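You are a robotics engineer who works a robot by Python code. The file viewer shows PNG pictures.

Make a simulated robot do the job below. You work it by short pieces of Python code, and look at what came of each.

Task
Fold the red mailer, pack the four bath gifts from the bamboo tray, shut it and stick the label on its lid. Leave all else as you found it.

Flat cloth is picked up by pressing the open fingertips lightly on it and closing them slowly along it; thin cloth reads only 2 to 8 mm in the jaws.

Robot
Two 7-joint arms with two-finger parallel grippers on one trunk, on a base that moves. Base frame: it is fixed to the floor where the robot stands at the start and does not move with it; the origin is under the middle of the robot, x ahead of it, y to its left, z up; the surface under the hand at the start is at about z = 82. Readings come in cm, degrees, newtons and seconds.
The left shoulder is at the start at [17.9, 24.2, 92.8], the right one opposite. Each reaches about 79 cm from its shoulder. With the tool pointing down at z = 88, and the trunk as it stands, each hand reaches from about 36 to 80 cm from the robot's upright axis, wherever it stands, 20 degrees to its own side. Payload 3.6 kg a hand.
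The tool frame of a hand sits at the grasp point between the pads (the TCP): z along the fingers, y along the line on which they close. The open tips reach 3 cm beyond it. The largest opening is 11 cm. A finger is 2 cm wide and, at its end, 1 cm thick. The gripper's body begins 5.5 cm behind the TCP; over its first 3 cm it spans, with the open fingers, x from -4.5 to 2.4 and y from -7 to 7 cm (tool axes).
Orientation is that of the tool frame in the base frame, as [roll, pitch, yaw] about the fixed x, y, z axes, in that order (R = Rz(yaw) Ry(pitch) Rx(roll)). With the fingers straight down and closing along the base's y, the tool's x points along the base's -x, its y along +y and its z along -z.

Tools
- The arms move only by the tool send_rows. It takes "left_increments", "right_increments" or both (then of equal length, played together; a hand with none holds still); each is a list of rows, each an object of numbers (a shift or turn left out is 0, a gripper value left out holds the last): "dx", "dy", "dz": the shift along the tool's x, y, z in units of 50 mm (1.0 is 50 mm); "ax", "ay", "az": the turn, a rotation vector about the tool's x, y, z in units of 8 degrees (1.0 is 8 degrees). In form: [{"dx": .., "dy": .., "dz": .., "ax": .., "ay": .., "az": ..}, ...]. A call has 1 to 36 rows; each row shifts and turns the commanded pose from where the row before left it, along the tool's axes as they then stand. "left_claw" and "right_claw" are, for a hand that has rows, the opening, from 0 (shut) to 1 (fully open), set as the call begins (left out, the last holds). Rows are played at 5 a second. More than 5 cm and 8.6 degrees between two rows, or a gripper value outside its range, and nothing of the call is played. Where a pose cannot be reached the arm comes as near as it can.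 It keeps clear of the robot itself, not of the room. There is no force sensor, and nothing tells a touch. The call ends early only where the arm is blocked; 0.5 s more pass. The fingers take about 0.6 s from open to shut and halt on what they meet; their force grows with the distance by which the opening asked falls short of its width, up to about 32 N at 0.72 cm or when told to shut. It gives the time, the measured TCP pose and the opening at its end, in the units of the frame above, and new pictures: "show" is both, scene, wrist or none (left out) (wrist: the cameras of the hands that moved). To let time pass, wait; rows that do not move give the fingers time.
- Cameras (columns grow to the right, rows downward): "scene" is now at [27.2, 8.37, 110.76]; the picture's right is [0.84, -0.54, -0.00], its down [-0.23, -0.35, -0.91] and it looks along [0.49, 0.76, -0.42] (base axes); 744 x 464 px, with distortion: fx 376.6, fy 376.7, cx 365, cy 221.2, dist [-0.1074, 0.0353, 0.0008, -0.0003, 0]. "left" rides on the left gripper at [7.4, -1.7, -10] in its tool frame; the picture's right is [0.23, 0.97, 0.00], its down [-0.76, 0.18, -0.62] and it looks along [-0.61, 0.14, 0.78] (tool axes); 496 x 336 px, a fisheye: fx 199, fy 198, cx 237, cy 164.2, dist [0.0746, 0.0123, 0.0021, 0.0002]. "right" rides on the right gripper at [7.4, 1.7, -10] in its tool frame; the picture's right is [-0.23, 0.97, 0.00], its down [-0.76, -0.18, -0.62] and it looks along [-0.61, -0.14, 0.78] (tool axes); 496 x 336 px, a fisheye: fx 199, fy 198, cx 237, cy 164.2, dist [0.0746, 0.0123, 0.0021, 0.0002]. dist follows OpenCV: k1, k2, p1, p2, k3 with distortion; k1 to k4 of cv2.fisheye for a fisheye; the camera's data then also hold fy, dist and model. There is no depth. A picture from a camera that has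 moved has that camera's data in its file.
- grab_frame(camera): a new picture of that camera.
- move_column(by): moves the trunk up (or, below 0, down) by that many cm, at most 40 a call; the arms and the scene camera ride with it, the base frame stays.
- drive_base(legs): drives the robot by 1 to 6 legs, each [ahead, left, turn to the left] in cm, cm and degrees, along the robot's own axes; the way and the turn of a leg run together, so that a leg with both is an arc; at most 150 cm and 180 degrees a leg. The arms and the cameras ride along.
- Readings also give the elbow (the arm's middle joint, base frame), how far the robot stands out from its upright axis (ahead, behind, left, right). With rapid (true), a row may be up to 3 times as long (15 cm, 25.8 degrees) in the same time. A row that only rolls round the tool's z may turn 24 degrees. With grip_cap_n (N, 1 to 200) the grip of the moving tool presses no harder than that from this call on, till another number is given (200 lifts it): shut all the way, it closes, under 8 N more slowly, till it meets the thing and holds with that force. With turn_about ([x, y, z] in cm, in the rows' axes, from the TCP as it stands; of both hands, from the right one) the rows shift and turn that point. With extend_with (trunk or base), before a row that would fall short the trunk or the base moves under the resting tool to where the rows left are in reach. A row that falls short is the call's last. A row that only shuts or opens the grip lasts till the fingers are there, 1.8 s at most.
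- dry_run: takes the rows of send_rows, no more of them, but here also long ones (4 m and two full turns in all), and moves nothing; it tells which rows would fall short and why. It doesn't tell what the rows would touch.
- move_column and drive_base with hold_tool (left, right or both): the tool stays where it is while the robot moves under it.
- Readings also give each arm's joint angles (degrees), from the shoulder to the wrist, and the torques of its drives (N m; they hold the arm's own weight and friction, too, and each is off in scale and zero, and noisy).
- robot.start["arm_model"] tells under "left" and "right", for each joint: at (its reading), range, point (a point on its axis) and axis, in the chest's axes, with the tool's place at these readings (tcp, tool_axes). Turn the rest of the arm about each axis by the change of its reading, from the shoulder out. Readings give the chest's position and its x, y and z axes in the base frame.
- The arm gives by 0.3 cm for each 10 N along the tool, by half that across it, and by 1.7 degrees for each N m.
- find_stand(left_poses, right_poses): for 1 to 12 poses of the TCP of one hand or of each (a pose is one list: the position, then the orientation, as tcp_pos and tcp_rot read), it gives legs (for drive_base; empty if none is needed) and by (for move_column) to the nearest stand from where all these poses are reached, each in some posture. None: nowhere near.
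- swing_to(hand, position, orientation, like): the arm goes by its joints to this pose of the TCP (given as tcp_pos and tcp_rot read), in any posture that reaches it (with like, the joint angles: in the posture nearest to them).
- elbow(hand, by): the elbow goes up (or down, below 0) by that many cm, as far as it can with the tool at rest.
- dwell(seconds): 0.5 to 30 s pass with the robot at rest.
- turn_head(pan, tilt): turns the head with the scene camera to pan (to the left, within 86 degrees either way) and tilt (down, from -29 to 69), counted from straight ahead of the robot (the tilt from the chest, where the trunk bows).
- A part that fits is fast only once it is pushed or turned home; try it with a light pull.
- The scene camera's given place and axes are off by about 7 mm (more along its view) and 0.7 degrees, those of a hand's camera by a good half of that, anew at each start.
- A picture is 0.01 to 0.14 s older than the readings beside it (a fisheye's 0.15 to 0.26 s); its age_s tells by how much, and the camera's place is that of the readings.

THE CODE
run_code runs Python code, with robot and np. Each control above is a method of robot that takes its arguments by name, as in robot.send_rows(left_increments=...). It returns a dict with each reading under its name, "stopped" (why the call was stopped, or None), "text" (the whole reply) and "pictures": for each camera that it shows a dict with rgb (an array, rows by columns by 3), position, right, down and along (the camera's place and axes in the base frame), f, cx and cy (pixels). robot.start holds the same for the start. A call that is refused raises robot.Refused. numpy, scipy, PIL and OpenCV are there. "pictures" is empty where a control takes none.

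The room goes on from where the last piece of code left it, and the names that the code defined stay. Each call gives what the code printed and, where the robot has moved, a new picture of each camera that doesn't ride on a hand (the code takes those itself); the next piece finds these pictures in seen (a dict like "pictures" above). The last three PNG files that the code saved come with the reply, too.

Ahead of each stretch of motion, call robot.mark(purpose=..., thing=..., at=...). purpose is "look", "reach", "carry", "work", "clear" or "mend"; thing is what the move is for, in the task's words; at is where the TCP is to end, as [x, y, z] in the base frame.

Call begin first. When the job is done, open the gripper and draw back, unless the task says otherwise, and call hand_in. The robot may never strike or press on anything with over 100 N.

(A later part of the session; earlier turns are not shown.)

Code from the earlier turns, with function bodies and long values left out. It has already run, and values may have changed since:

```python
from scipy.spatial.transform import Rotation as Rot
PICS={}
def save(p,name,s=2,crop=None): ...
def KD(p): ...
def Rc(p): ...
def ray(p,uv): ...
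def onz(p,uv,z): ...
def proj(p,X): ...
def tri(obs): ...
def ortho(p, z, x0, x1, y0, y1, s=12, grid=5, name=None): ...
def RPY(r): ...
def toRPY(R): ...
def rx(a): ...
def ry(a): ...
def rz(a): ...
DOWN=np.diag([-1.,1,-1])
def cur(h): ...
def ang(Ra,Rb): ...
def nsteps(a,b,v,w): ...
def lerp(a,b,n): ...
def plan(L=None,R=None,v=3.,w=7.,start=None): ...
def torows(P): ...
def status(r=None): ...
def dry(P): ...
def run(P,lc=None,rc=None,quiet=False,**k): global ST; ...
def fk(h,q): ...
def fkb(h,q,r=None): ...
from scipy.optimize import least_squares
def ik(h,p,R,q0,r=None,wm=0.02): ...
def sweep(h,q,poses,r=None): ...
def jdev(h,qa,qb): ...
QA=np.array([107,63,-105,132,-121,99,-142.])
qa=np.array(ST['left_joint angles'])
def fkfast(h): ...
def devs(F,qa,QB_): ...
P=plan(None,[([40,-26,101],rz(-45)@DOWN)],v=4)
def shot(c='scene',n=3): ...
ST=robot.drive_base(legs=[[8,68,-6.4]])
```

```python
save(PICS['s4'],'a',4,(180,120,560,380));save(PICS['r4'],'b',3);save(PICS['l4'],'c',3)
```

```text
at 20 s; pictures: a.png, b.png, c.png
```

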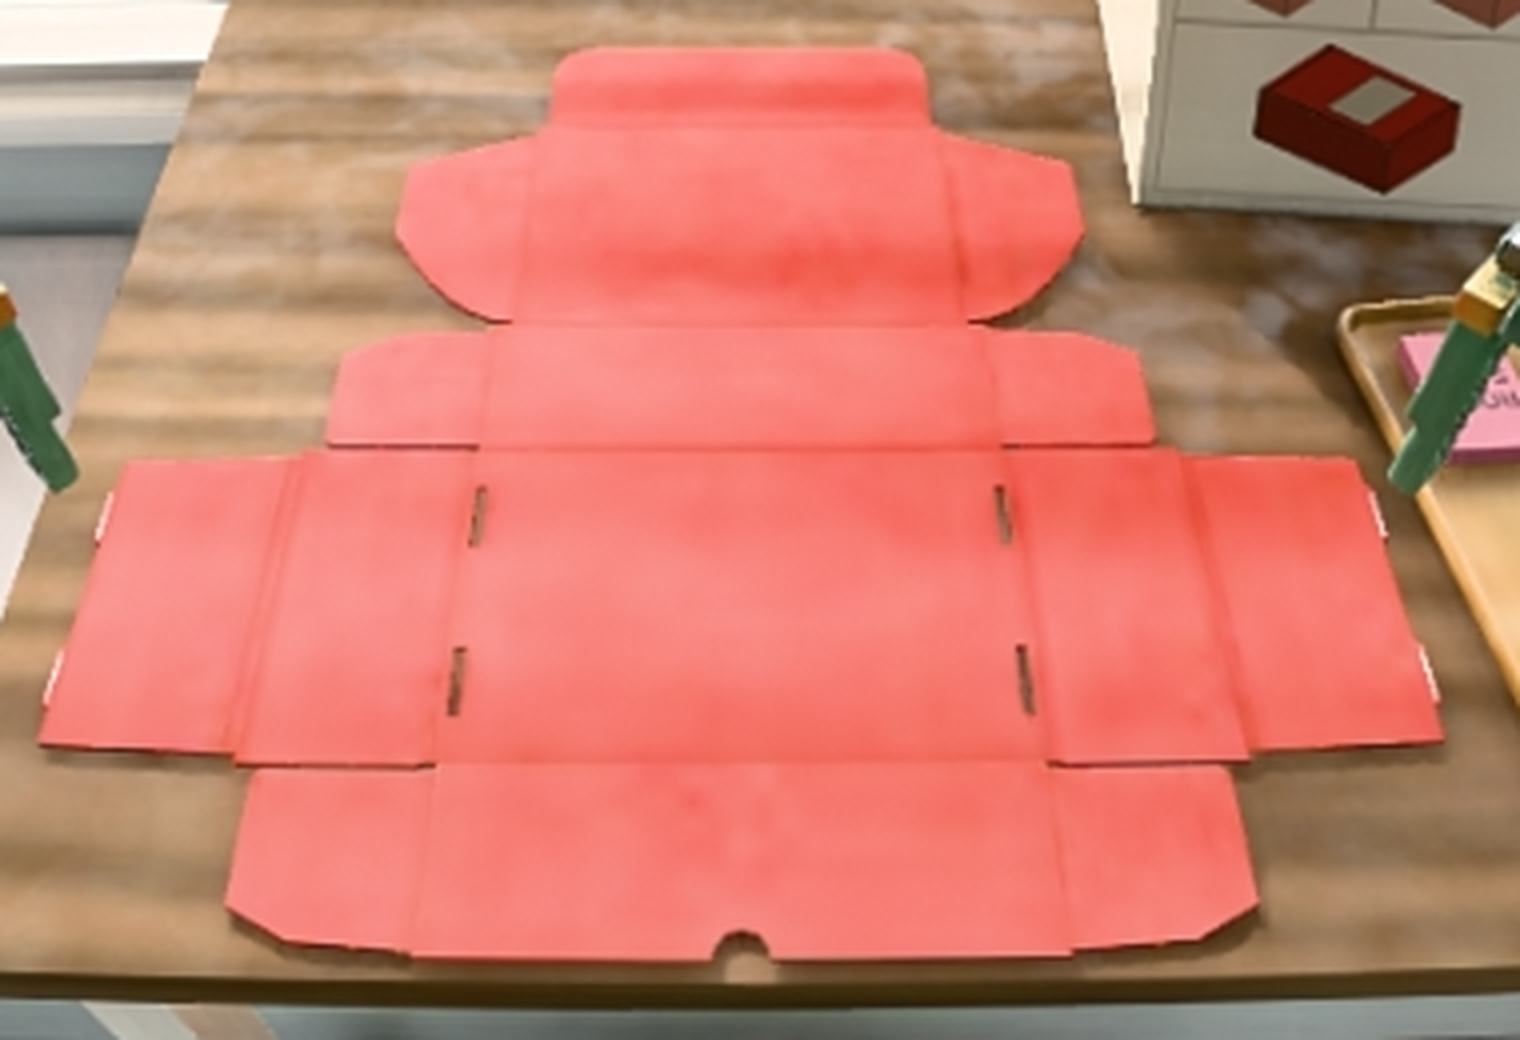

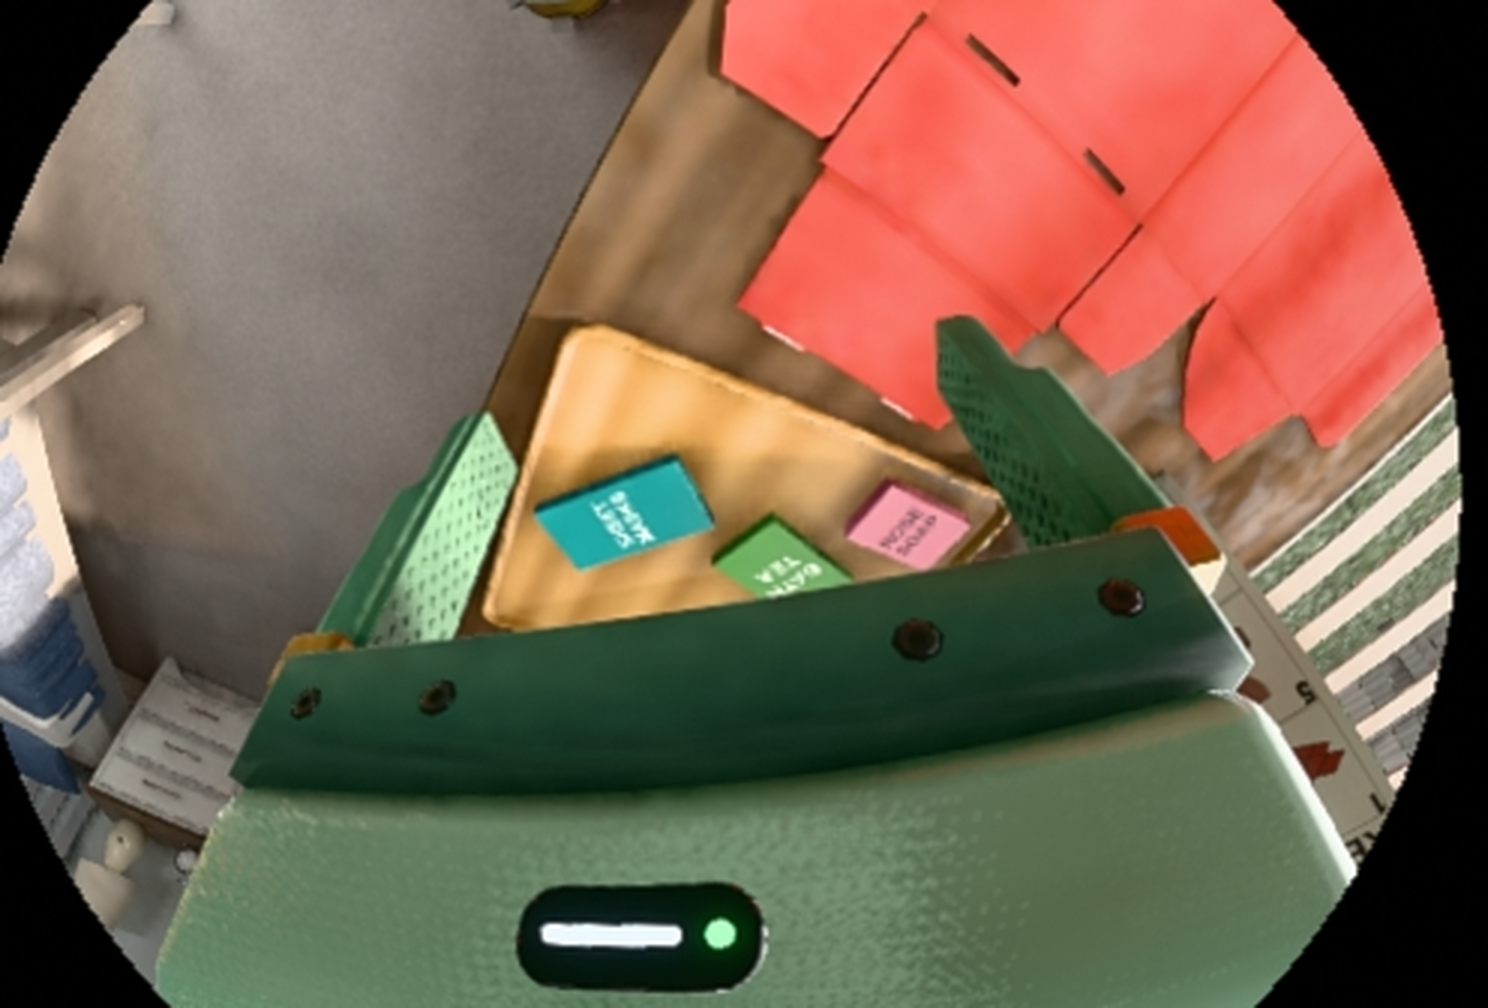

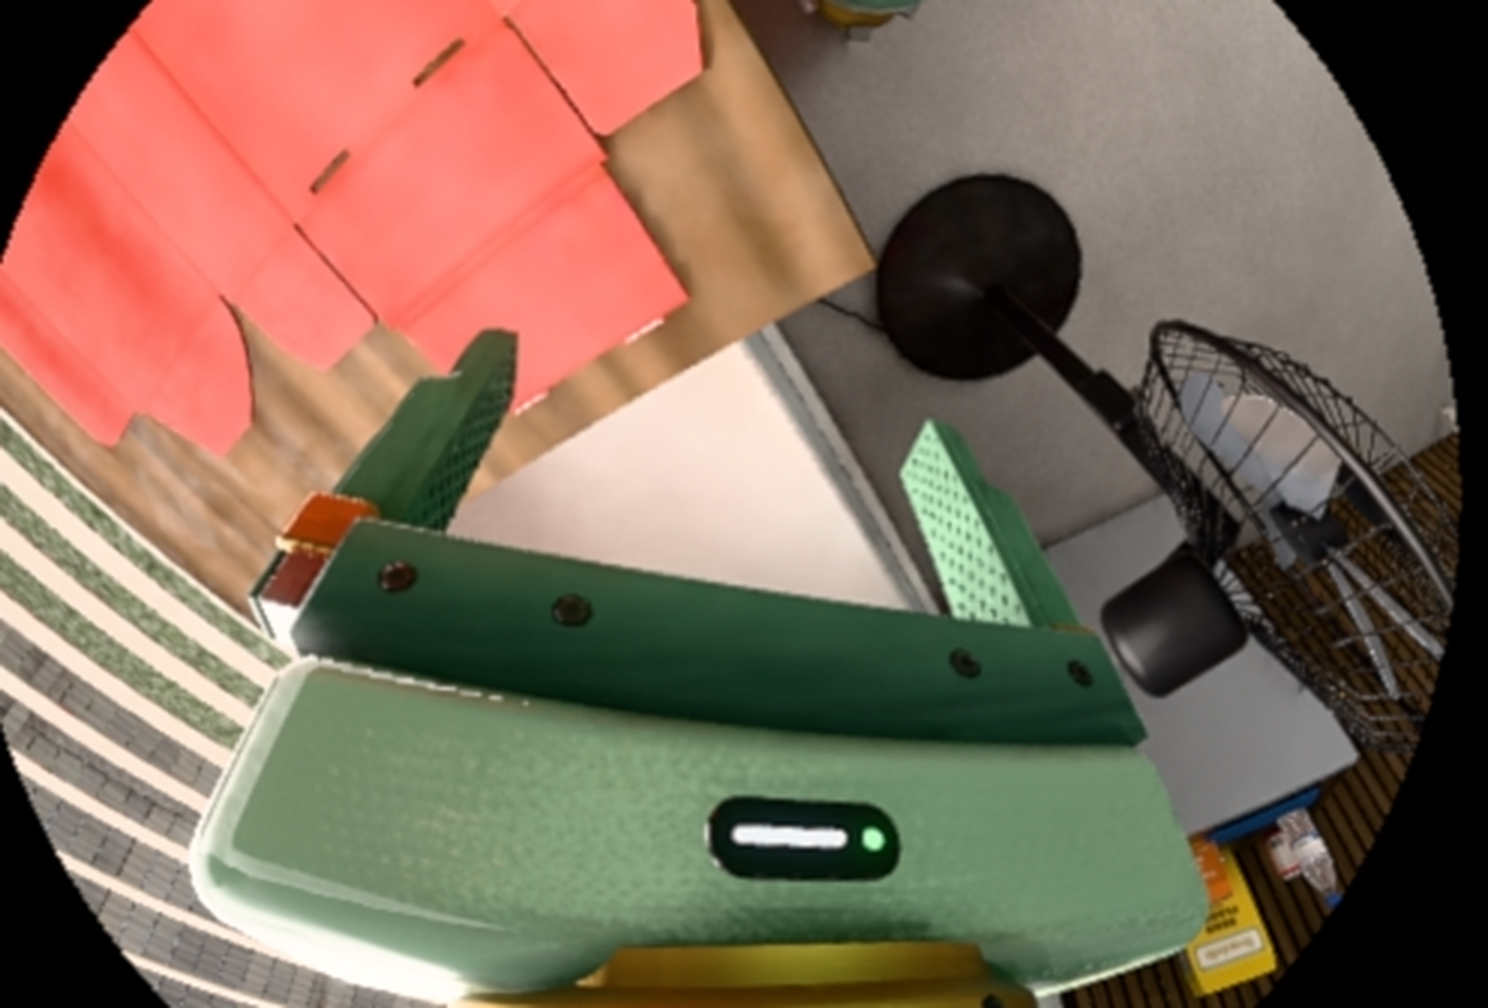

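```python
def Z(uv,s,o=(0,0)): return ((uv[0]+.5)/s-.5+o[0],(uv[1]+.5)/s-.5+o[1])
OBS=[]
def add(pic,cam,s,o,d):
    for k,uv in d.items(): OBS.append((pic,cam,k,Z(uv,s,o)))
add('s4','scene',4,(180,120),dict(sLB=(478,516),sLF=(456,681),sRB=(1004,515),sRF=(1025,680),cLF=(39,743),cRF=(1443,741),cRB=(1355,460),oLF=(236,765),oRF=(1250,760),eLF=(226,906),eRF=(1259,906),eLB2=(343,353),eRB2=(1137,351),dL2=(407,168),dR2=(1072,163),bLF=(435,764),bRF=(1047,762),bLB=(479,447),bRB=(1003,446)))
add('r4','right',3,(0,0),dict(sRF=(993,60),sRB=(1105,171),cRF=(738,304),oRF=(821,159),eRF=(721,72),bRF=(925,15),bRB=(1141,226),eRB2=(1110,376),dR2=(1214,461),cRB=(942,429)))
add('l4','left',3,(0,0),dict(sLF=(439,62),sLB=(329,171),cLF=(690,299),oLF=(608,158),eLF=(703,68),bLF=(505,17),bLB=(295,225),eLB2=(331,372),dL2=(223,458)))
add('scene0','scene',2,(0,0),dict(sRF=(746,505),sRB=(836,483),cRF=(836,644),cRB=(1013,578),eRF=(668,591),eRB2=(987,497),dR2=(1090,460),bRF=(707,520),bRB=(877,476)))
add('s1','scene',2,(0,0),dict(sRF=(196,776),sRB=(310,717),sLF=(50,681),sLB=(160,641),cRF=(304,917),bRF=(136,814),bRB=(359,697),bLB=(170,609),eRB2=(480,688),dR2=(579,619)))
add('l3','left',2,(0,0),dict(cRF=(418,309),eRF=(526,352)))
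add('s3','scene',2,(0,0),dict(cRF=(335,517),cRB=(394,399),dR2=(383,268),eRF=(210,569)))
# tool-frame finger corners seen by the wrist cameras
def toolcam(h):
    p=PICS[h[0]+'4'];t,R=cur(h);q=dict(p);q['position']=R.T@(p['position']-t)
    for k in ('right','down','along'): q[k]=R.T@p[k]
    return q
for h in ('left','right'):
    q=toolcam(h);print(h,q['position'],(proj(q,[(x,y,3) for y in (5.5,-5.5) for x in (1,-1)])+.5)*3)
for h in ('left','right'):
    t,R=cur(h);print(h,(proj(PICS['s4'],[t+R@np.array([0,y,3]) for y in (6,-6)])+.5)*2)
names=sorted({o[2] for o in OBS})
for n in names:
    X,e=tri([(PICS[o[0]],o[3]) for o in OBS if o[2]==n]);print(n,X,np.round(e,2))
save(PICS['s4'],'a',8,(20,170,220,320));save(PICS['s4'],'b',8,(510,170,710,320))
```

```text
left [ 7.28 -1.83 -9.94] [[932.04 417.8 ]
 [901.98 477.  ]
 [502.03 328.16]
 [499.19 399.29]]
right [  7.38   1.67 -10.06] [[927.68 329.96]
 [930.33 400.26]
 [501.07 419.38]
 [530.62 478.18]]
left [[219.85 588.44]
 [395.72 475.22]]
right [[1063.02  472.11]
 [1237.39  584.34]]
bLB [68.19 73.34 84.6 ] [0.87 0.65 0.42]
bLF [54.8  74.67 81.89] [0. 0.]
bRB [67.83 49.04 82.14] [0.09 0.26 0.39 0.48]
bRF [52.18 50.75 82.05] [0.12 0.27 0.37 0.46]
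cLF [56.88 90.28 82.75] [0.17 0.17]
cRB [65.44 33.12 82.23] [0.41 0.34 0.53 0.54]
cRF [51.18 34.58 82.16] [0.3  0.28 0.47 0.52 0.3  0.47]
dL2 [90.73 76.82 81.38] [0.36 0.36]
dR2 [86.56 41.09 82.24] [0.25 0.21 0.58 0.49 0.59]
eLB2 [77.04 79.57 81.56] [0.41 0.41]
eLF [49.67 82.26 82.16] [0.17 0.17]
eRB2 [72.74 41.35 82.2 ] [0.19 0.3  0.33 0.43]
eRF [45.65 44.23 82.11] [0.37 0.21 0.19 0.12 0.45]
oLF [55.59 82.56 81.9 ] [0.08 0.08]
oRF [51.26 42.83 82.4 ] [0.26 0.26]
sLB [66.24 72.98 82.31] [0.2  0.16 0.05]
sLF [58.16 73.91 82.33] [0.14 0.12 0.14]
sRB [64.   49.89 82.23] [0.1  0.25 0.43 0.43]
sRF [55.85 50.81 82.2 ] [0.12 0.26 0.3  0.36]
at 20 s; pictures: a.png, b.png
```

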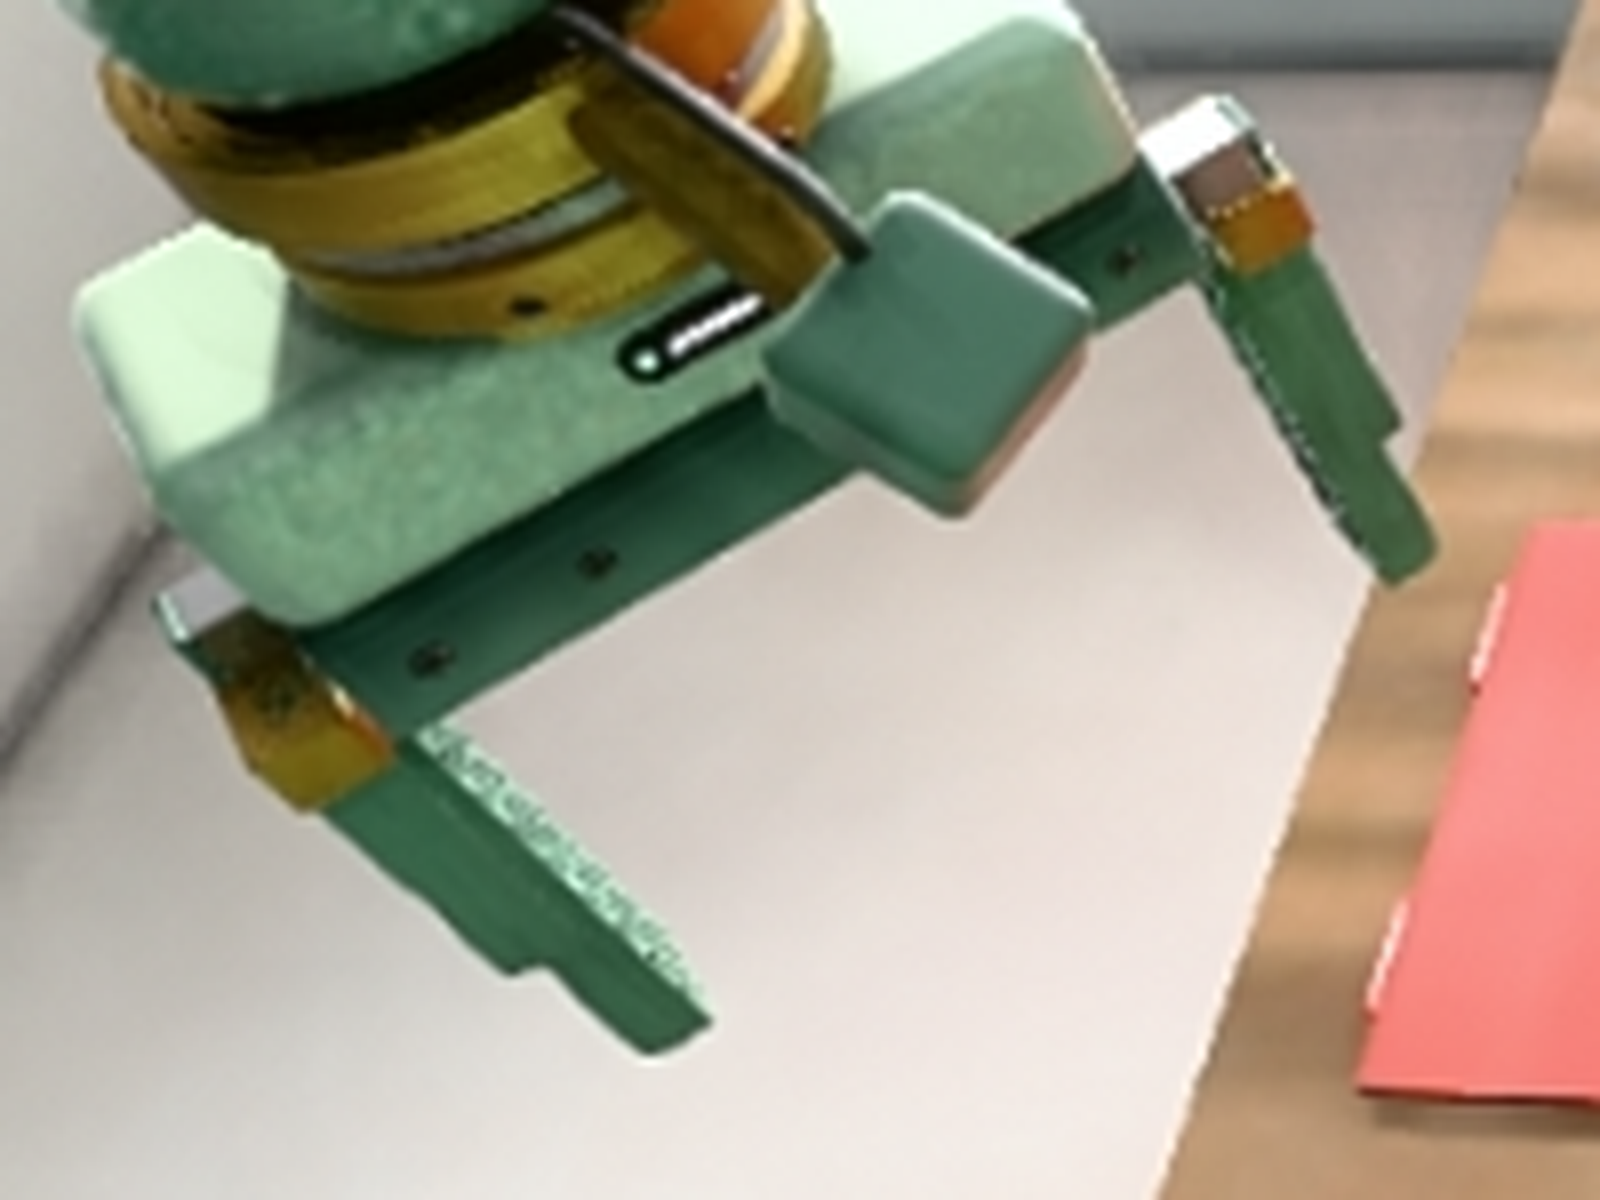

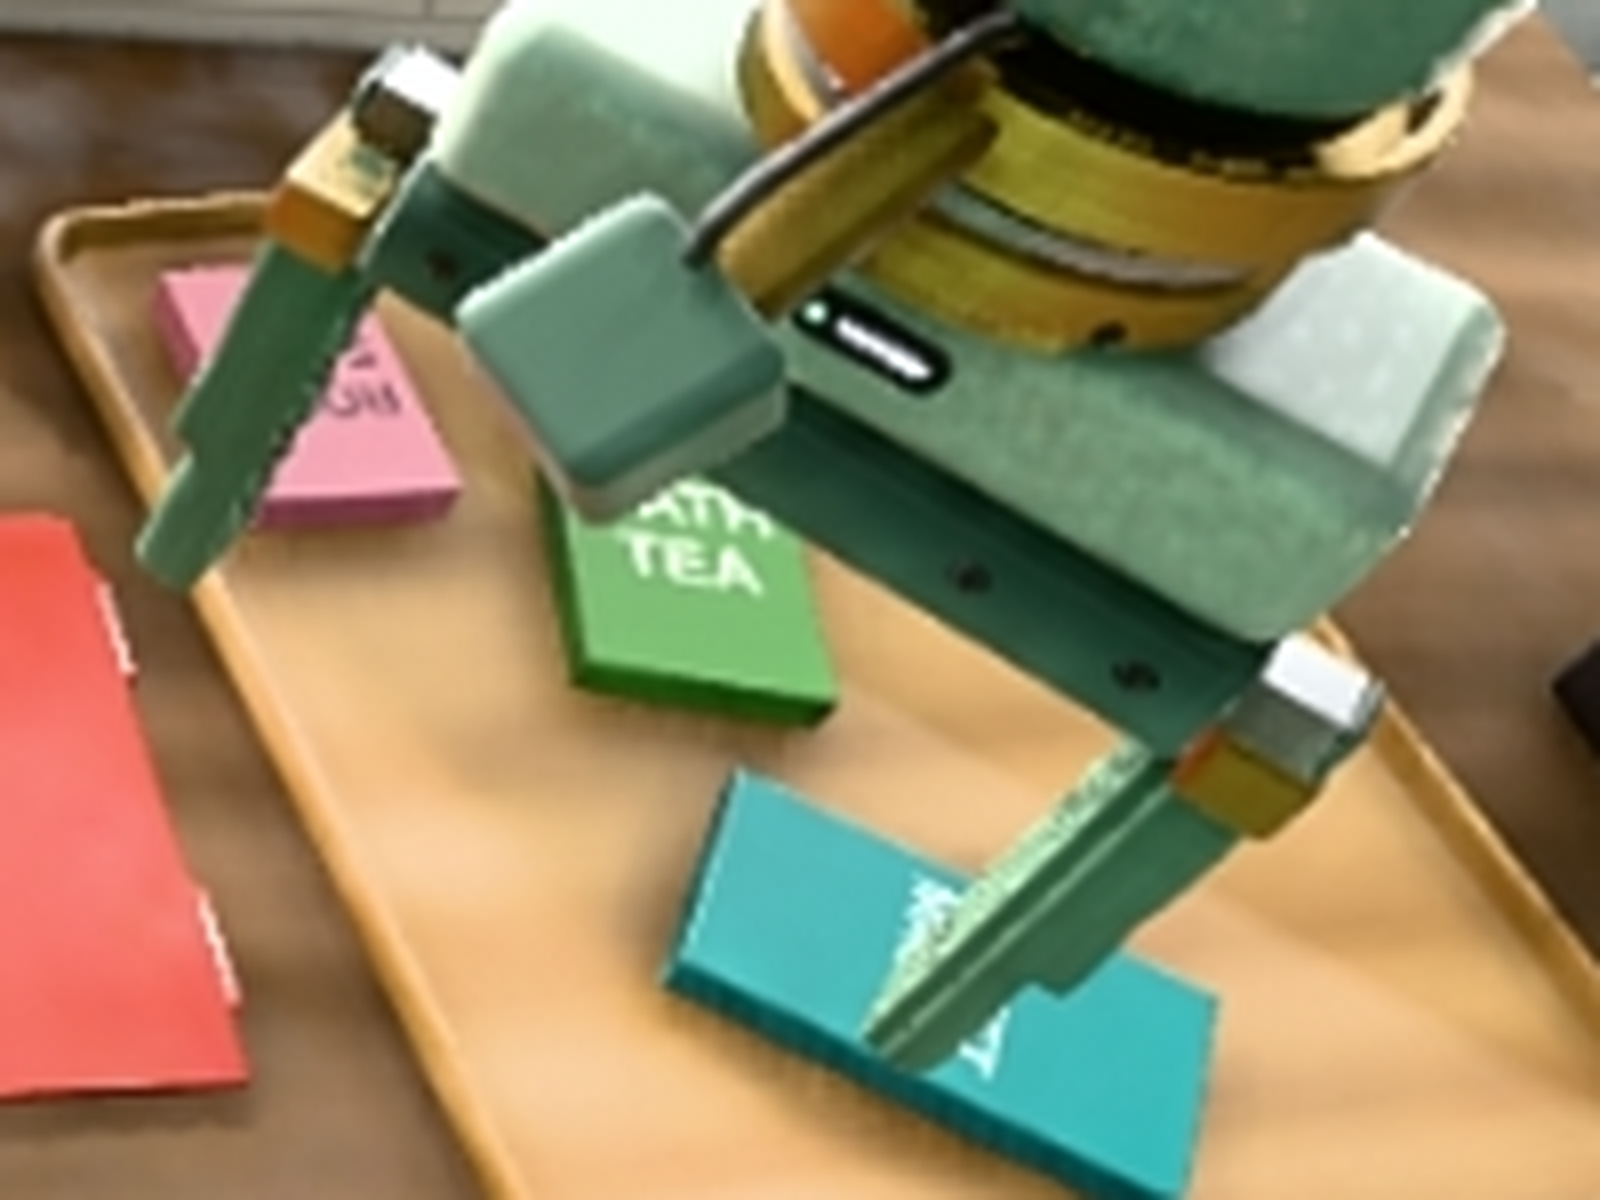

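```python
KN=[]  # (pic, cam, world point, uv)
def addk(pic,cam,h,s,o,d,pose=None):
    t,R=pose or cur(h)
    for x,uv in d: KN.append((pic,cam,t+R@np.array(x,float),Z(uv,s,o)))
addk('s4','scene','left',8,(20,170),[((1,5.5,3),(713,1022)),((1,6.5,3),(655,1058)),((1,-5.5,3),(1393,587)),((1,-6.5,3),(1442,555))])
addk('s4','scene','right',8,(510,170),[((1,5.5,3),(183,594)),((1,6.5,3),(133,557)),((1,-5.5,3),(862,1038)),((1,-6.5,3),(918,1074))])
def toolpose_of(pic,h):
    p=PICS[pic];sg=1 if h=='left' else -1
    al=np.array([-7.4,1.7*sg,9.5]);
    return None
addk('l4','left','left',3,(0,0),[((1,5.5,3),(931,420)),((-1,5.5,3),(901,472)),((1,-5.5,3),(517,332)),((-1,-5.5,3),(514,400))])
addk('r4','right','right',3,(0,0),[((1,5.5,3),(938,322)),((-1,5.5,3),(938,385)),((1,-5.5,3),(486,412)),((-1,-5.5,3),(518,466))])
OLD=('scene0','s1','s3','l3','r3','left0','right0','s2')
def corr(p,c):
    q=dict(p);R=Rc(p);q['position']=p['position']+R@c[:3];R2=R@Rot.from_rotvec(np.radians(c[3:6])).as_matrix()
    q['right'],q['down'],q['along']=R2.T;return q
CI={'scene':0,'left':1,'right':2}
def BA(verbose=True):
    global CAL,PT
    names=sorted({o[2] for o in OBS});pics=sorted({o[0] for o in OBS}|{k[0] for k in KN})
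    X0=np.array([tri([(PICS[o[0]],o[3]) for o in OBS if o[2]==n])[0] for n in names])
    def unpack(x): return x[:18].reshape(3,6),x[18:21],x[21:21+6*len(pics)].reshape(-1,6),x[21+6*len(pics):].reshape(-1,3)
    camof={o[0]:o[1] for o in OBS+KN}
    def f(x):
        C,so,pp,X=unpack(x);res=[];PC={}
        for i,pic in enumerate(pics):
            q=corr(PICS[pic],C[CI[camof[pic]]]+pp[i])
            if pic in OLD:
                Rr=rz(so[2]);q['position']=Rr@q['position']+[so[0],so[1],0]
                for k in ('right','down','along'): q[k]=Rr@q[k]
            PC[pic]=q
        for pic in pics:
            oo=[o for o in OBS if o[0]==pic]
            if oo: res.append(((proj(PC[pic],X[[names.index(o[2]) for o in oo]])-np.array([o[3] for o in oo]))/.6).ravel())
            kk=[k for k in KN if k[0]==pic]
            if kk: res.append(((proj(PC[pic],[k[2] for k in kk])-np.array([k[3] for k in kk]))/(0.9 if camof[pic]=='scene' else 1.3)).ravel())
        res.append((C/np.array([[.5,.5,1,.5,.5,.5],[.3,.3,.6,.3,.3,.3],[.3,.3,.6,.3,.3,.3]])).ravel());res.append(so/[.3,.3,.2]);res.append((pp/[.05,.05,.05,.08,.08,.08]).ravel())
        return np.concatenate(res)
    s=least_squares(f,np.r_[np.zeros(21+6*len(pics)),X0.ravel()],loss='soft_l1')
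    C,so,pp,X=unpack(s.x);CAL={c:C[i] for c,i in CI.items()};PT=dict(zip(names,X))
    print('rms',np.sqrt(np.mean(s.fun**2)),CAL,so)
    return s
s=BA()
c=(PT['sLB']+PT['sLF']+PT['sRB']+PT['sRF'])/4;d=(PT['sLB']+PT['sLF']-PT['sRB']-PT['sRF']);yaw=np.degrees(np.arctan2(-d[0],d[1]));print(c,yaw)
for n in PT: print(n,rz(-yaw)@(PT[n]-[c[0],c[1],0]))
```

```text
rms 0.8715305480466788 {'scene': array([ 0.44, -0.12,  1.15, -0.13, -0.33, -0.4 ]), 'left': array([-0.16,  0.01, -0.54, -0.24, -0.08, -0.05]), 'right': array([ 0.01,  0.17,  0.59,  0.16,  0.18, -0.2 ])} [-0.14 -0.09 -0.07]
[61.46 61.6  81.94] -5.829457311207271
bLB [ 6.07 12.36 84.15]
bLF [-7.8  11.93 81.92]
bRB [  7.95 -11.89  81.87]
bRF [ -7.73 -11.91  81.83]
cLF [-6.95 28.13 81.6 ]
cRB [  7.11 -27.9   81.91]
cRF [ -7.06 -27.99  81.91]
dL2 [26.25 17.74 82.53]
dR2 [ 27.27 -17.77  81.87]
eLB2 [13.69 19.16 81.67]
eLF [-13.66  18.95  82.01]
eRB2 [ 13.62 -18.96  81.96]
eRF [-13.67 -19.05  81.97]
oLF [-7.67 19.94 81.42]
oRF [ -7.81 -19.87  82.03]
sLB [ 4.09 11.43 81.92]
sLF [-4.09 11.49 81.92]
sRB [  4.07 -11.46  81.97]
sRF [ -4.07 -11.46  81.97]
at 20 s; pictures: none, as the robot has not moved
```

```python
def C_(p,cam): return corr(p,CAL[cam])
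BOX=dict(o=np.array([c[0],c[1],81.92]),yaw=yaw)
def B(u,v=None,w=None):
    x=np.array(u if v is None else [u,v,w],float);return x@rz(BOX['yaw']).T+BOX['o']
def iB(X): return (np.array(X,float)-BOX['o'])@rz(BOX['yaw'])
def BR(R): return rz(BOX['yaw'])@R
def inbox(p):
    q=dict(p);Rr=rz(-BOX['yaw']);q['position']=iB(p['position'])
    for k in ('right','down','along'): q[k]=Rr@p[k]
    return q
def look(c='scene',n=2,name=None):
    q=C_(shot(c,n),c)
    if name: PICS[name]=q
    return q
ortho(inbox(C_(PICS['s4'],'scene')),0,-19,41,-34,34,20,5,'a')
ortho(inbox(C_(PICS['r4'],'right')),0,-19,21,-34,0,32,5,'b')
ortho(inbox(C_(PICS['l4'],'left')),0,-19,21,0,34,32,5,'c');
```

```text
at 20 s; pictures: a.png, b.png, c.png
```

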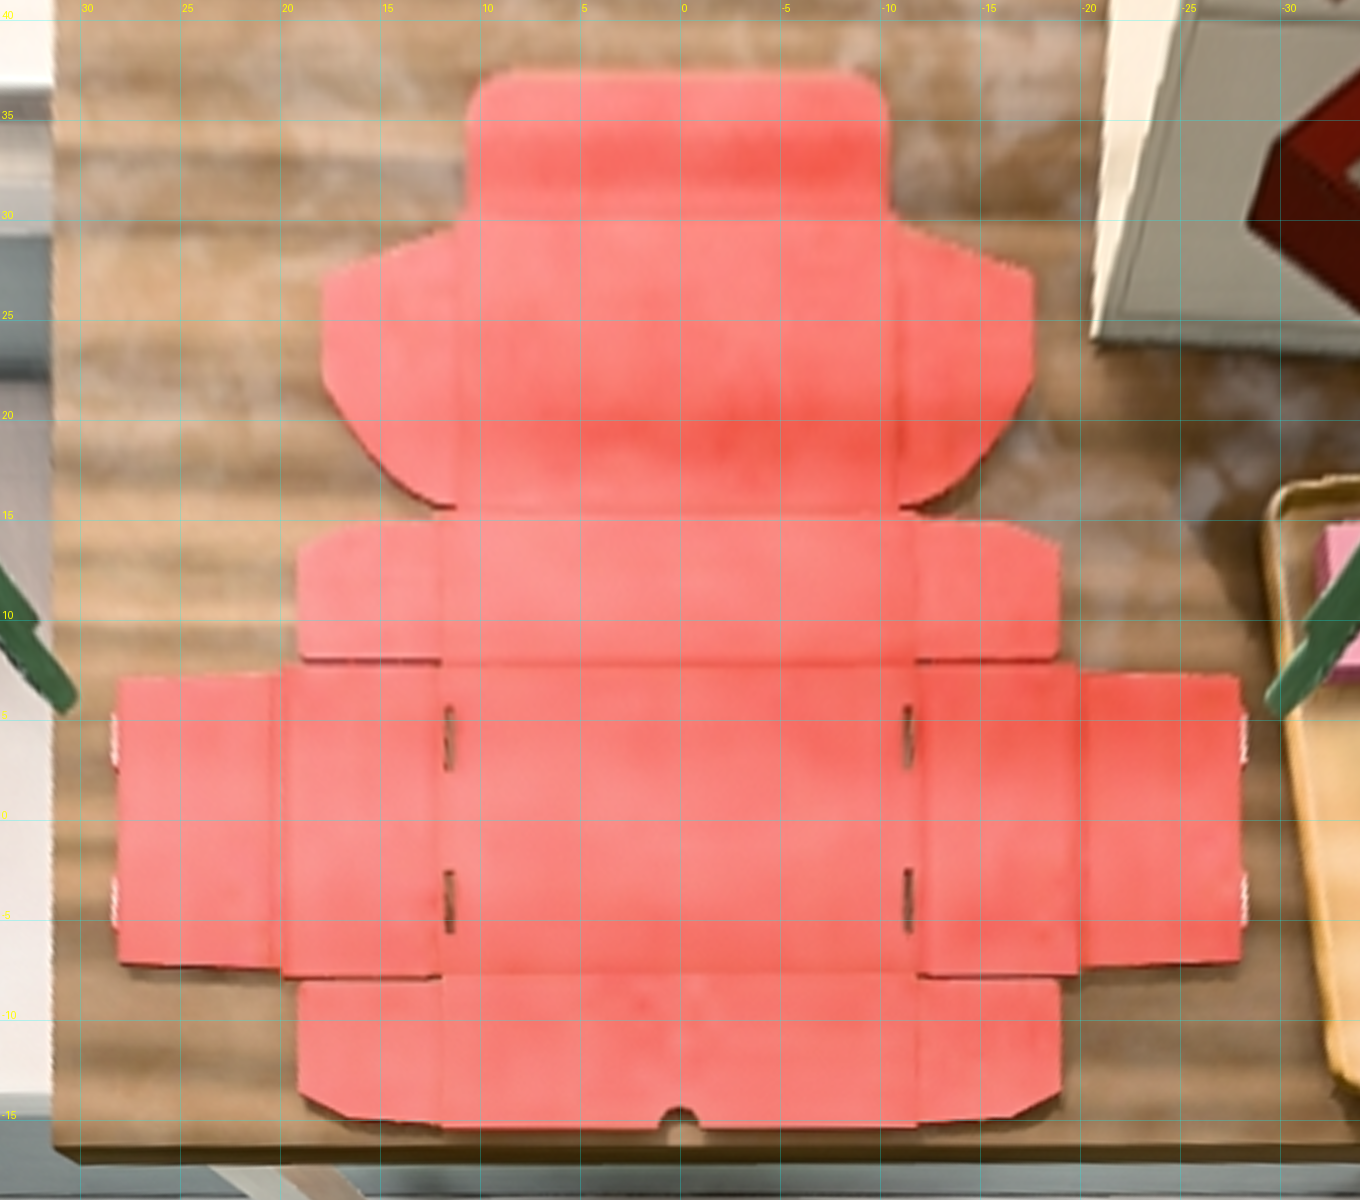

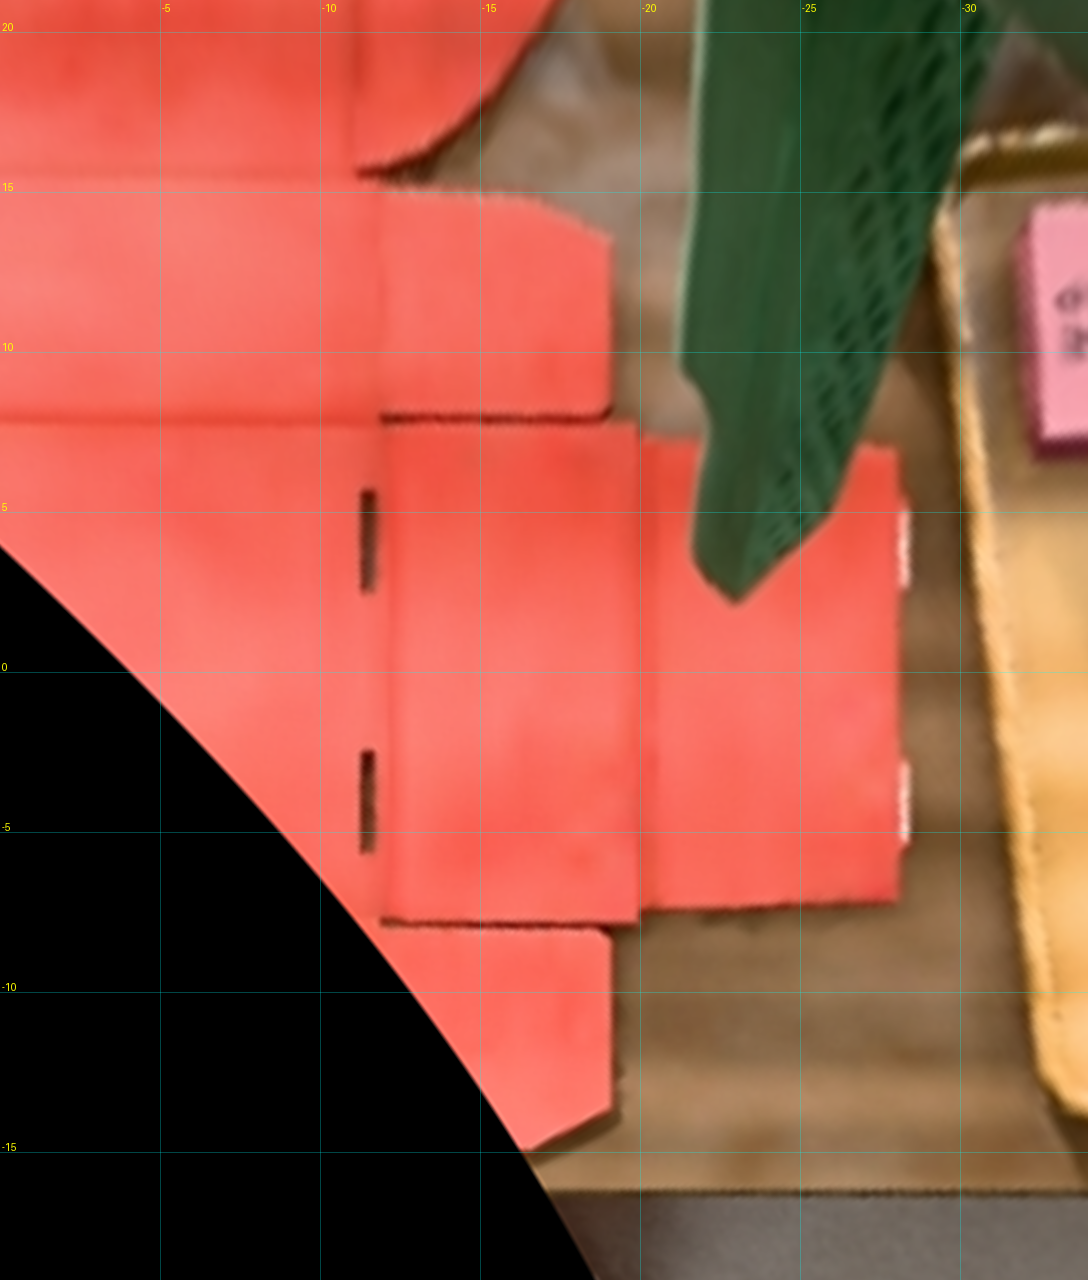

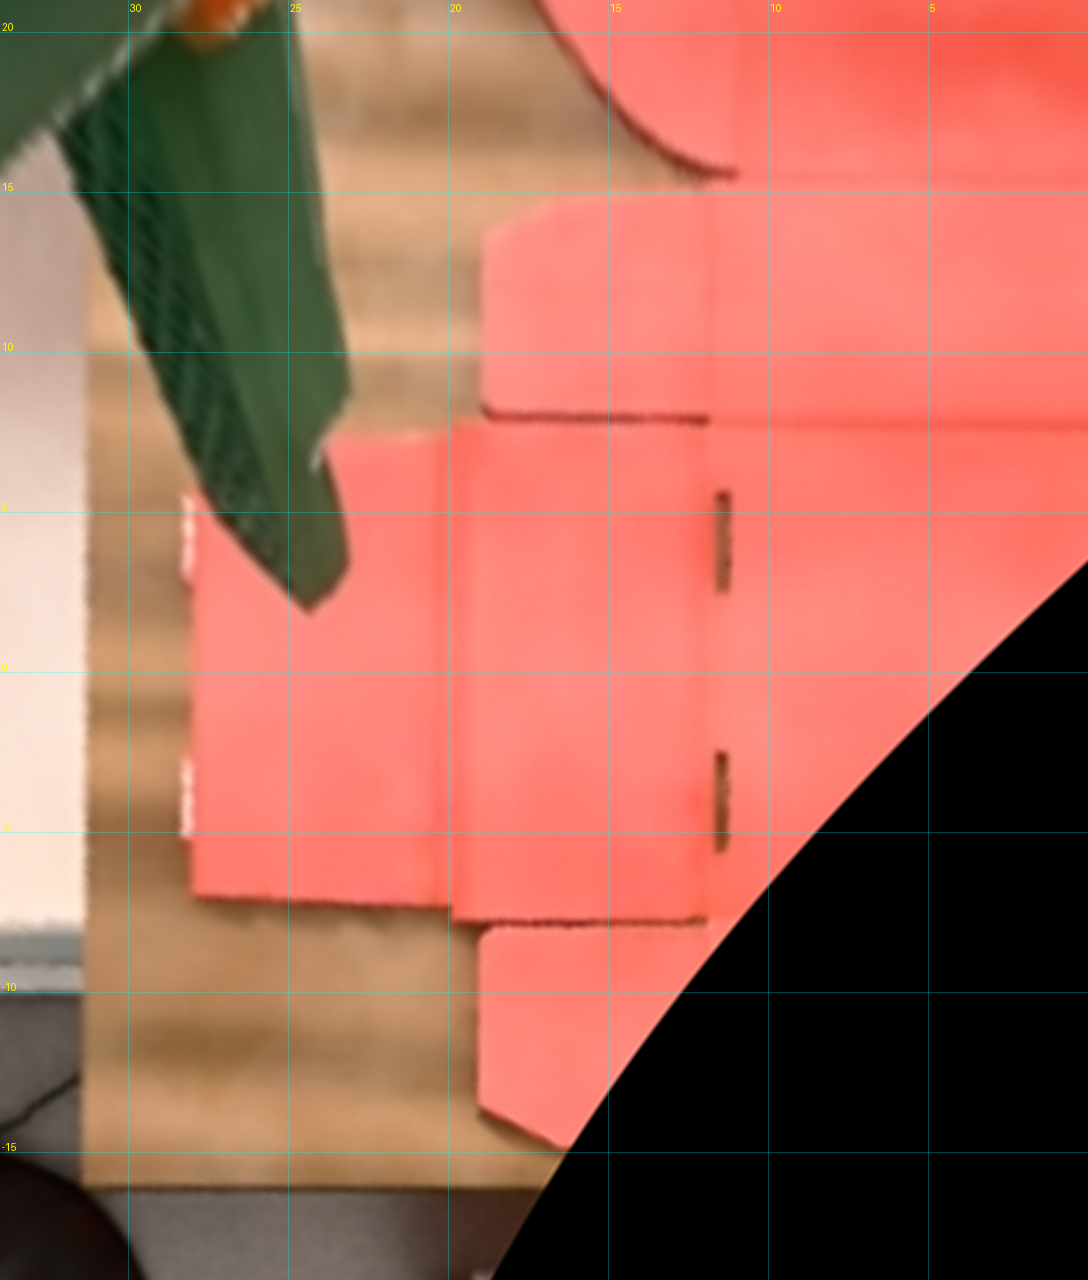

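```python
CMD={h:cur(h) for h in ('left','right')}
def TP(tip,R,off=(0,0,3)):
    "pose (base frame) with the tool point off at box-frame point tip, box-frame orientation R"
    Rb=BR(R);return (B(tip)-Rb@np.array(off,float),Rb)
def tipb(h,off=(0,0,3),cmd=False):
    t,R=CMD[h] if cmd else cur(h);return iB(t+R@np.array(off,float))
def PL(L=None,R=None,v=3.,w=7.): return plan(L,R,v,w,start=CMD)
def go(L=None,R=None,v=3.,w=7.,lc=None,rc=None,check=True,**k):
    P=PL(L,R,v,w)
    if check:
        kw={h+'_increments':torows(x)[:36] for h,x in P.items()};t=robot.dry_run(**kw)['text']
        if 'short' in t and 'would fall short' in t: raise RuntimeError('dry: '+t)
    run(P,lc,rc,quiet=True,**k)
    for h in P: CMD[h]=P[h][-1] if not ST['stopped'] else cur(h)
    rep()
def rep():
    for h in ('left','right'):
        e=(cur(h)[0]-CMD[h][0])@rz(BOX['yaw']);er=np.degrees(Rot.from_matrix(cur(h)[1]@CMD[h][1].T).as_rotvec())@rz(BOX['yaw'])
        print(' ',h,'tip',tipb(h),'err',e,er.round(1),'w',ST[h+'_gripper_width'],'q',np.round(ST[h+'_joint angles']).astype(int),'tq',np.array(ST[h+'_joint torques']))
def mark(purpose,thing,pose): robot.mark(purpose=purpose,thing=thing,at=[float(x) for x in pose[0]])
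def jac(h,r=None):
    r=r or ST;p,R,pts,axs=fkb(h,r[h+'_joint angles'],r);return np.r_[np.cross(axs,(p-pts)/100).T,axs.T]
def force(h,r0,r1=None):
    r1=r1 or ST;d=np.array(r1[h+'_joint torques'])-np.array(r0[h+'_joint torques'])
    return -np.linalg.lstsq(jac(h,r1)[:3].T,d,rcond=None)[0]@rz(BOX['yaw'])
RH=rz(-90)@DOWN;LH=rz(90)@DOWN
RF=ry(-30)@DOWN
print(RF[:,2])
pr=TP((2.5,-7,1.0),RH);pl=TP((-23,4,4),RF)
P=PL([TP((-20,14,12),ry(-20)@rz(15)@DOWN),pl],[TP((0,-12,8),rz(-80)@DOWN),pr]);dry(P)
for h,pp in (('left',pl),('right',pr),('left',TP((-19,4,-2),RF)),('left',TP((-11,4,5),RF))):
    q,e=ik(h,pp[0],pp[1],np.array(ST[h+'_joint angles']),wm=.05);print(h,q.round(),e,iB(fkb(h,q)[2][3]),iB(fkb(h,q)[2][5]))
print(iB(ST['chest position']))
```

```text
[ 0.5   0.   -0.87]
rows 12 left hand would fall short: row 5, 6, 7, 12 (row 5: joint 4 at its end (1 is at the shoulder); short by 1.9 cm and 4.0 degrees; the last pose is in reach with the trunk moved by 15.0 cm; with extend_with the robot looks for a place from which the rows are in reach)
left [ 103.  -14. -134.  136. -164.  101.  -50.] 0.004783197057049754 [-13.78  14.99  40.61] [-34.     3.99  23.06]
right [  87.   14. -106.   72. -118.   82.  -54.] 0.0004163231160007949 [-13.69 -28.68  33.27] [ 2.51 -7.   23.  ]
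left [ 100.  -16. -145.  124. -164.   85.  -43.] 0.007805507248097599 [-14.07  14.09  39.02] [-30.     3.99  17.06]
left [ 104.    5. -129.  123. -158.   86.  -71.] 0.0027133584324309555 [-12.27  24.7   41.79] [-22.     3.99  24.06]
[-45.65   0.62  39.81]
at 20 s; pictures: scene
```

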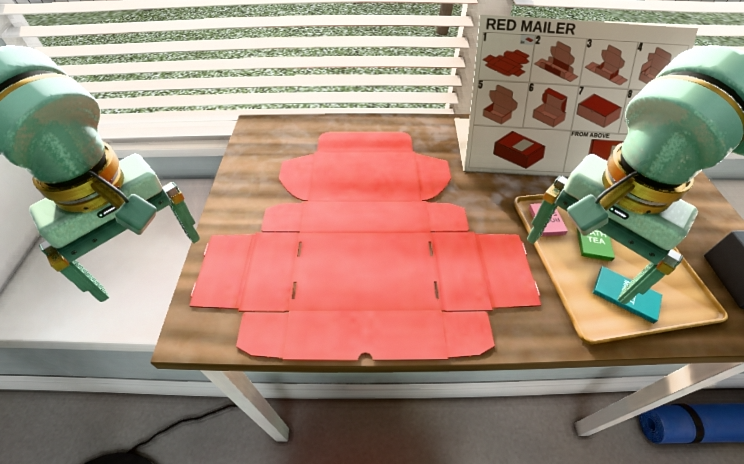

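```python
RF=ry(-20)@DOWN
pr=TP((2.5,-5.5,0.6),RH);pl=TP((-21.5,4.5,3),RF)
mark('reach','red mailer',pr)
go([TP((-18,13,9),ry(-10)@rz(20)@DOWN),pl],[TP((0,-12,7),rz(-78)@DOWN),pr],lc=0,rc=6.5/11)
R0=ST
pr=TP((2.5,-5.5,-0.3),RH);mark('work','red mailer',pr)
go(None,[pr],v=.45)
print(force('right',R0))
save(look('scene',name='s5'),'a',2);save(look('right',name='r5'),'b',2);save(look('left',name='l5'),'c',2)
```

```text
Traceback (most recent call last):
  File "code21", line 5, in <module>
    go([TP((-18,13,9),ry(-10)@rz(20)@DOWN),pl],[TP((0,-12,7),rz(-78)@DOWN),pr],lc=0,rc=6.5/11)
    ~~^^^^^^^^^^^^^^^^^^^^^^^^^^^^^^^^^^^^^^^^^^^^^^^^^^^^^^^^^^^^^^^^^^^^^^^^^^^^^^^^^^^^^^^^
  File "code20", line 13, in go
    if 'short' in t and 'would fall short' in t: raise RuntimeError('dry: '+t)
                                                 ^^^^^^^^^^^^^^^^^^^^^^^^^^^^^
RuntimeError: dry: left hand would fall short: row 10, 11 (row 10: the arm would meet the robot's body; short by 1.4 cm and 3.0 degrees; the last pose is in reach with the trunk moved by 5.0 cm; with extend_with the robot looks for a place from which the rows are in reach)
at 20 s; pictures: scene
```

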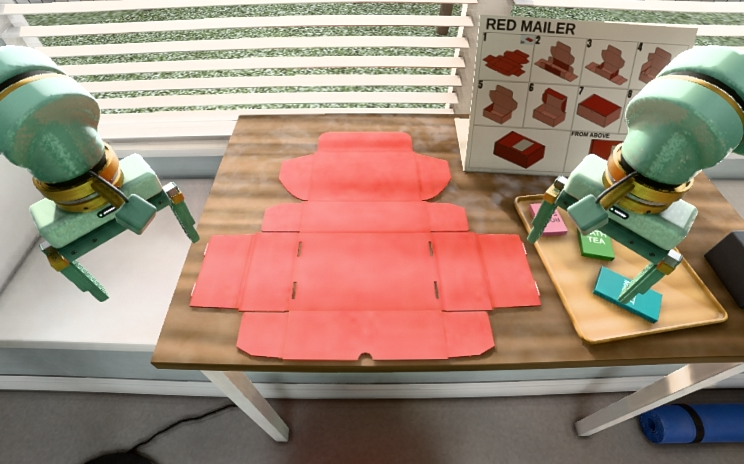

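```python
def dryt(L=None,R=None,v=4.5,w=8.):
    P=PL(L,R,v,w);kw={h+'_increments':torows(x)[:36] for h,x in P.items()};t=robot.dry_run(**kw)['text'];return len(next(iter(P.values())))-1,t[:260]
for tl,yw,v0 in ((15,0,4.5),(12,0,4.5),(20,0,8),(15,15,5),(15,0,7)):
    RF=ry(-tl)@rz(yw)@DOWN
    print(tl,yw,v0,dryt([TP((-17,13,9),ry(-8)@rz(20)@DOWN),TP((-20.5,v0,2),RF),TP((-20,v0,-1.5),RF),TP((-18,v0,2),RF),TP((-13,v0,5),RF),TP((-9,v0,4.5),RF)],[TP((0,-12,7),rz(-78)@DOWN),TP((2.5,-5.5,0.6),RH),TP((-.5,-5.5,0),RH)]))
```

```text
15 0 4.5 (13, 'every row is in reach')
12 0 4.5 (13, 'every row is in reach')
20 0 8 (13, "left hand would fall short: row 8 (row 8: the arm would meet the robot's body; short by 1.1 cm and 3.0 degrees; another posture of the arm reaches the last pose; with extend_with the robot looks for a place from which the rows are in reach)")
15 15 5 (13, 'every row is in reach')
15 0 7 (13, 'every row is in reach')
at 20 s; pictures: scene
```

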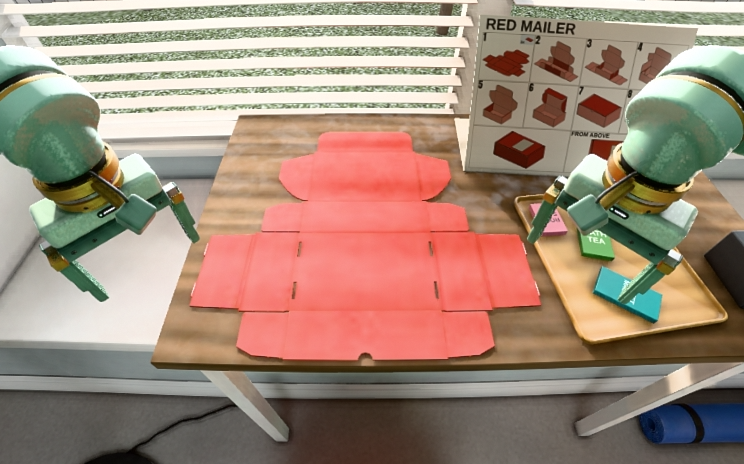

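```python
RF=ry(-15)@DOWN
pr=TP((2.5,-5.5,0.6),RH);pl=TP((-20.5,5,2),RF)
mark('reach','red mailer',pr)
go([TP((-17,13,9),ry(-8)@rz(20)@DOWN),pl],[TP((0,-12,7),rz(-78)@DOWN),pr],lc=0,rc=6.5/11)
R0=ST
pr=TP((2.5,-5.5,-0.3),RH);mark('work','red mailer',pr)
go(None,[pr],v=.45)
print(force('right',R0))
save(look('scene',name='s5'),'a',2);save(look('right',name='r5'),'b',2);save(look('left',name='l5'),'c',2)
```

```text
left tip [-20.43   4.95   1.91] err [ 0.08 -0.05 -0.09] [0.1 0.2 0.2] w 0.0 q [  88   12 -120  129 -160   97  -82] tq [ 7.93 -0.29  8.5   1.33 -0.2  -0.12  0.08]
  right tip [ 2.36 -5.33  0.75] err [-0.14  0.17  0.15] [-0.  -0.  -0.1] w 6.5 q [  86   12 -106   70 -118   82  -53] tq [15.55  0.83  5.67 -0.37 -0.17 -0.13  0.17]
  err right [-0.12  0.06  0.59] 0.1
  left tip [-20.52   5.03   1.87] err [-0.02  0.03 -0.13] [-0.   0.1  0.1] w 0.0 q [  88   12 -120  129 -160   97  -82] tq [ 7.6  -0.38  7.8   0.7  -0.28 -0.13  0.12]
  right tip [ 2.37 -5.45  0.29] err [-0.13  0.05  0.59] [-0.  -0.  -0.1] w 6.5 q [  85   11 -106   69 -118   82  -54] tq [11.52  0.    3.54 -1.35 -0.29 -0.59  0.14]
[-4.01 -3.18 12.  ]
at 24 s; pictures: scene, a.png, b.png, c.png
```

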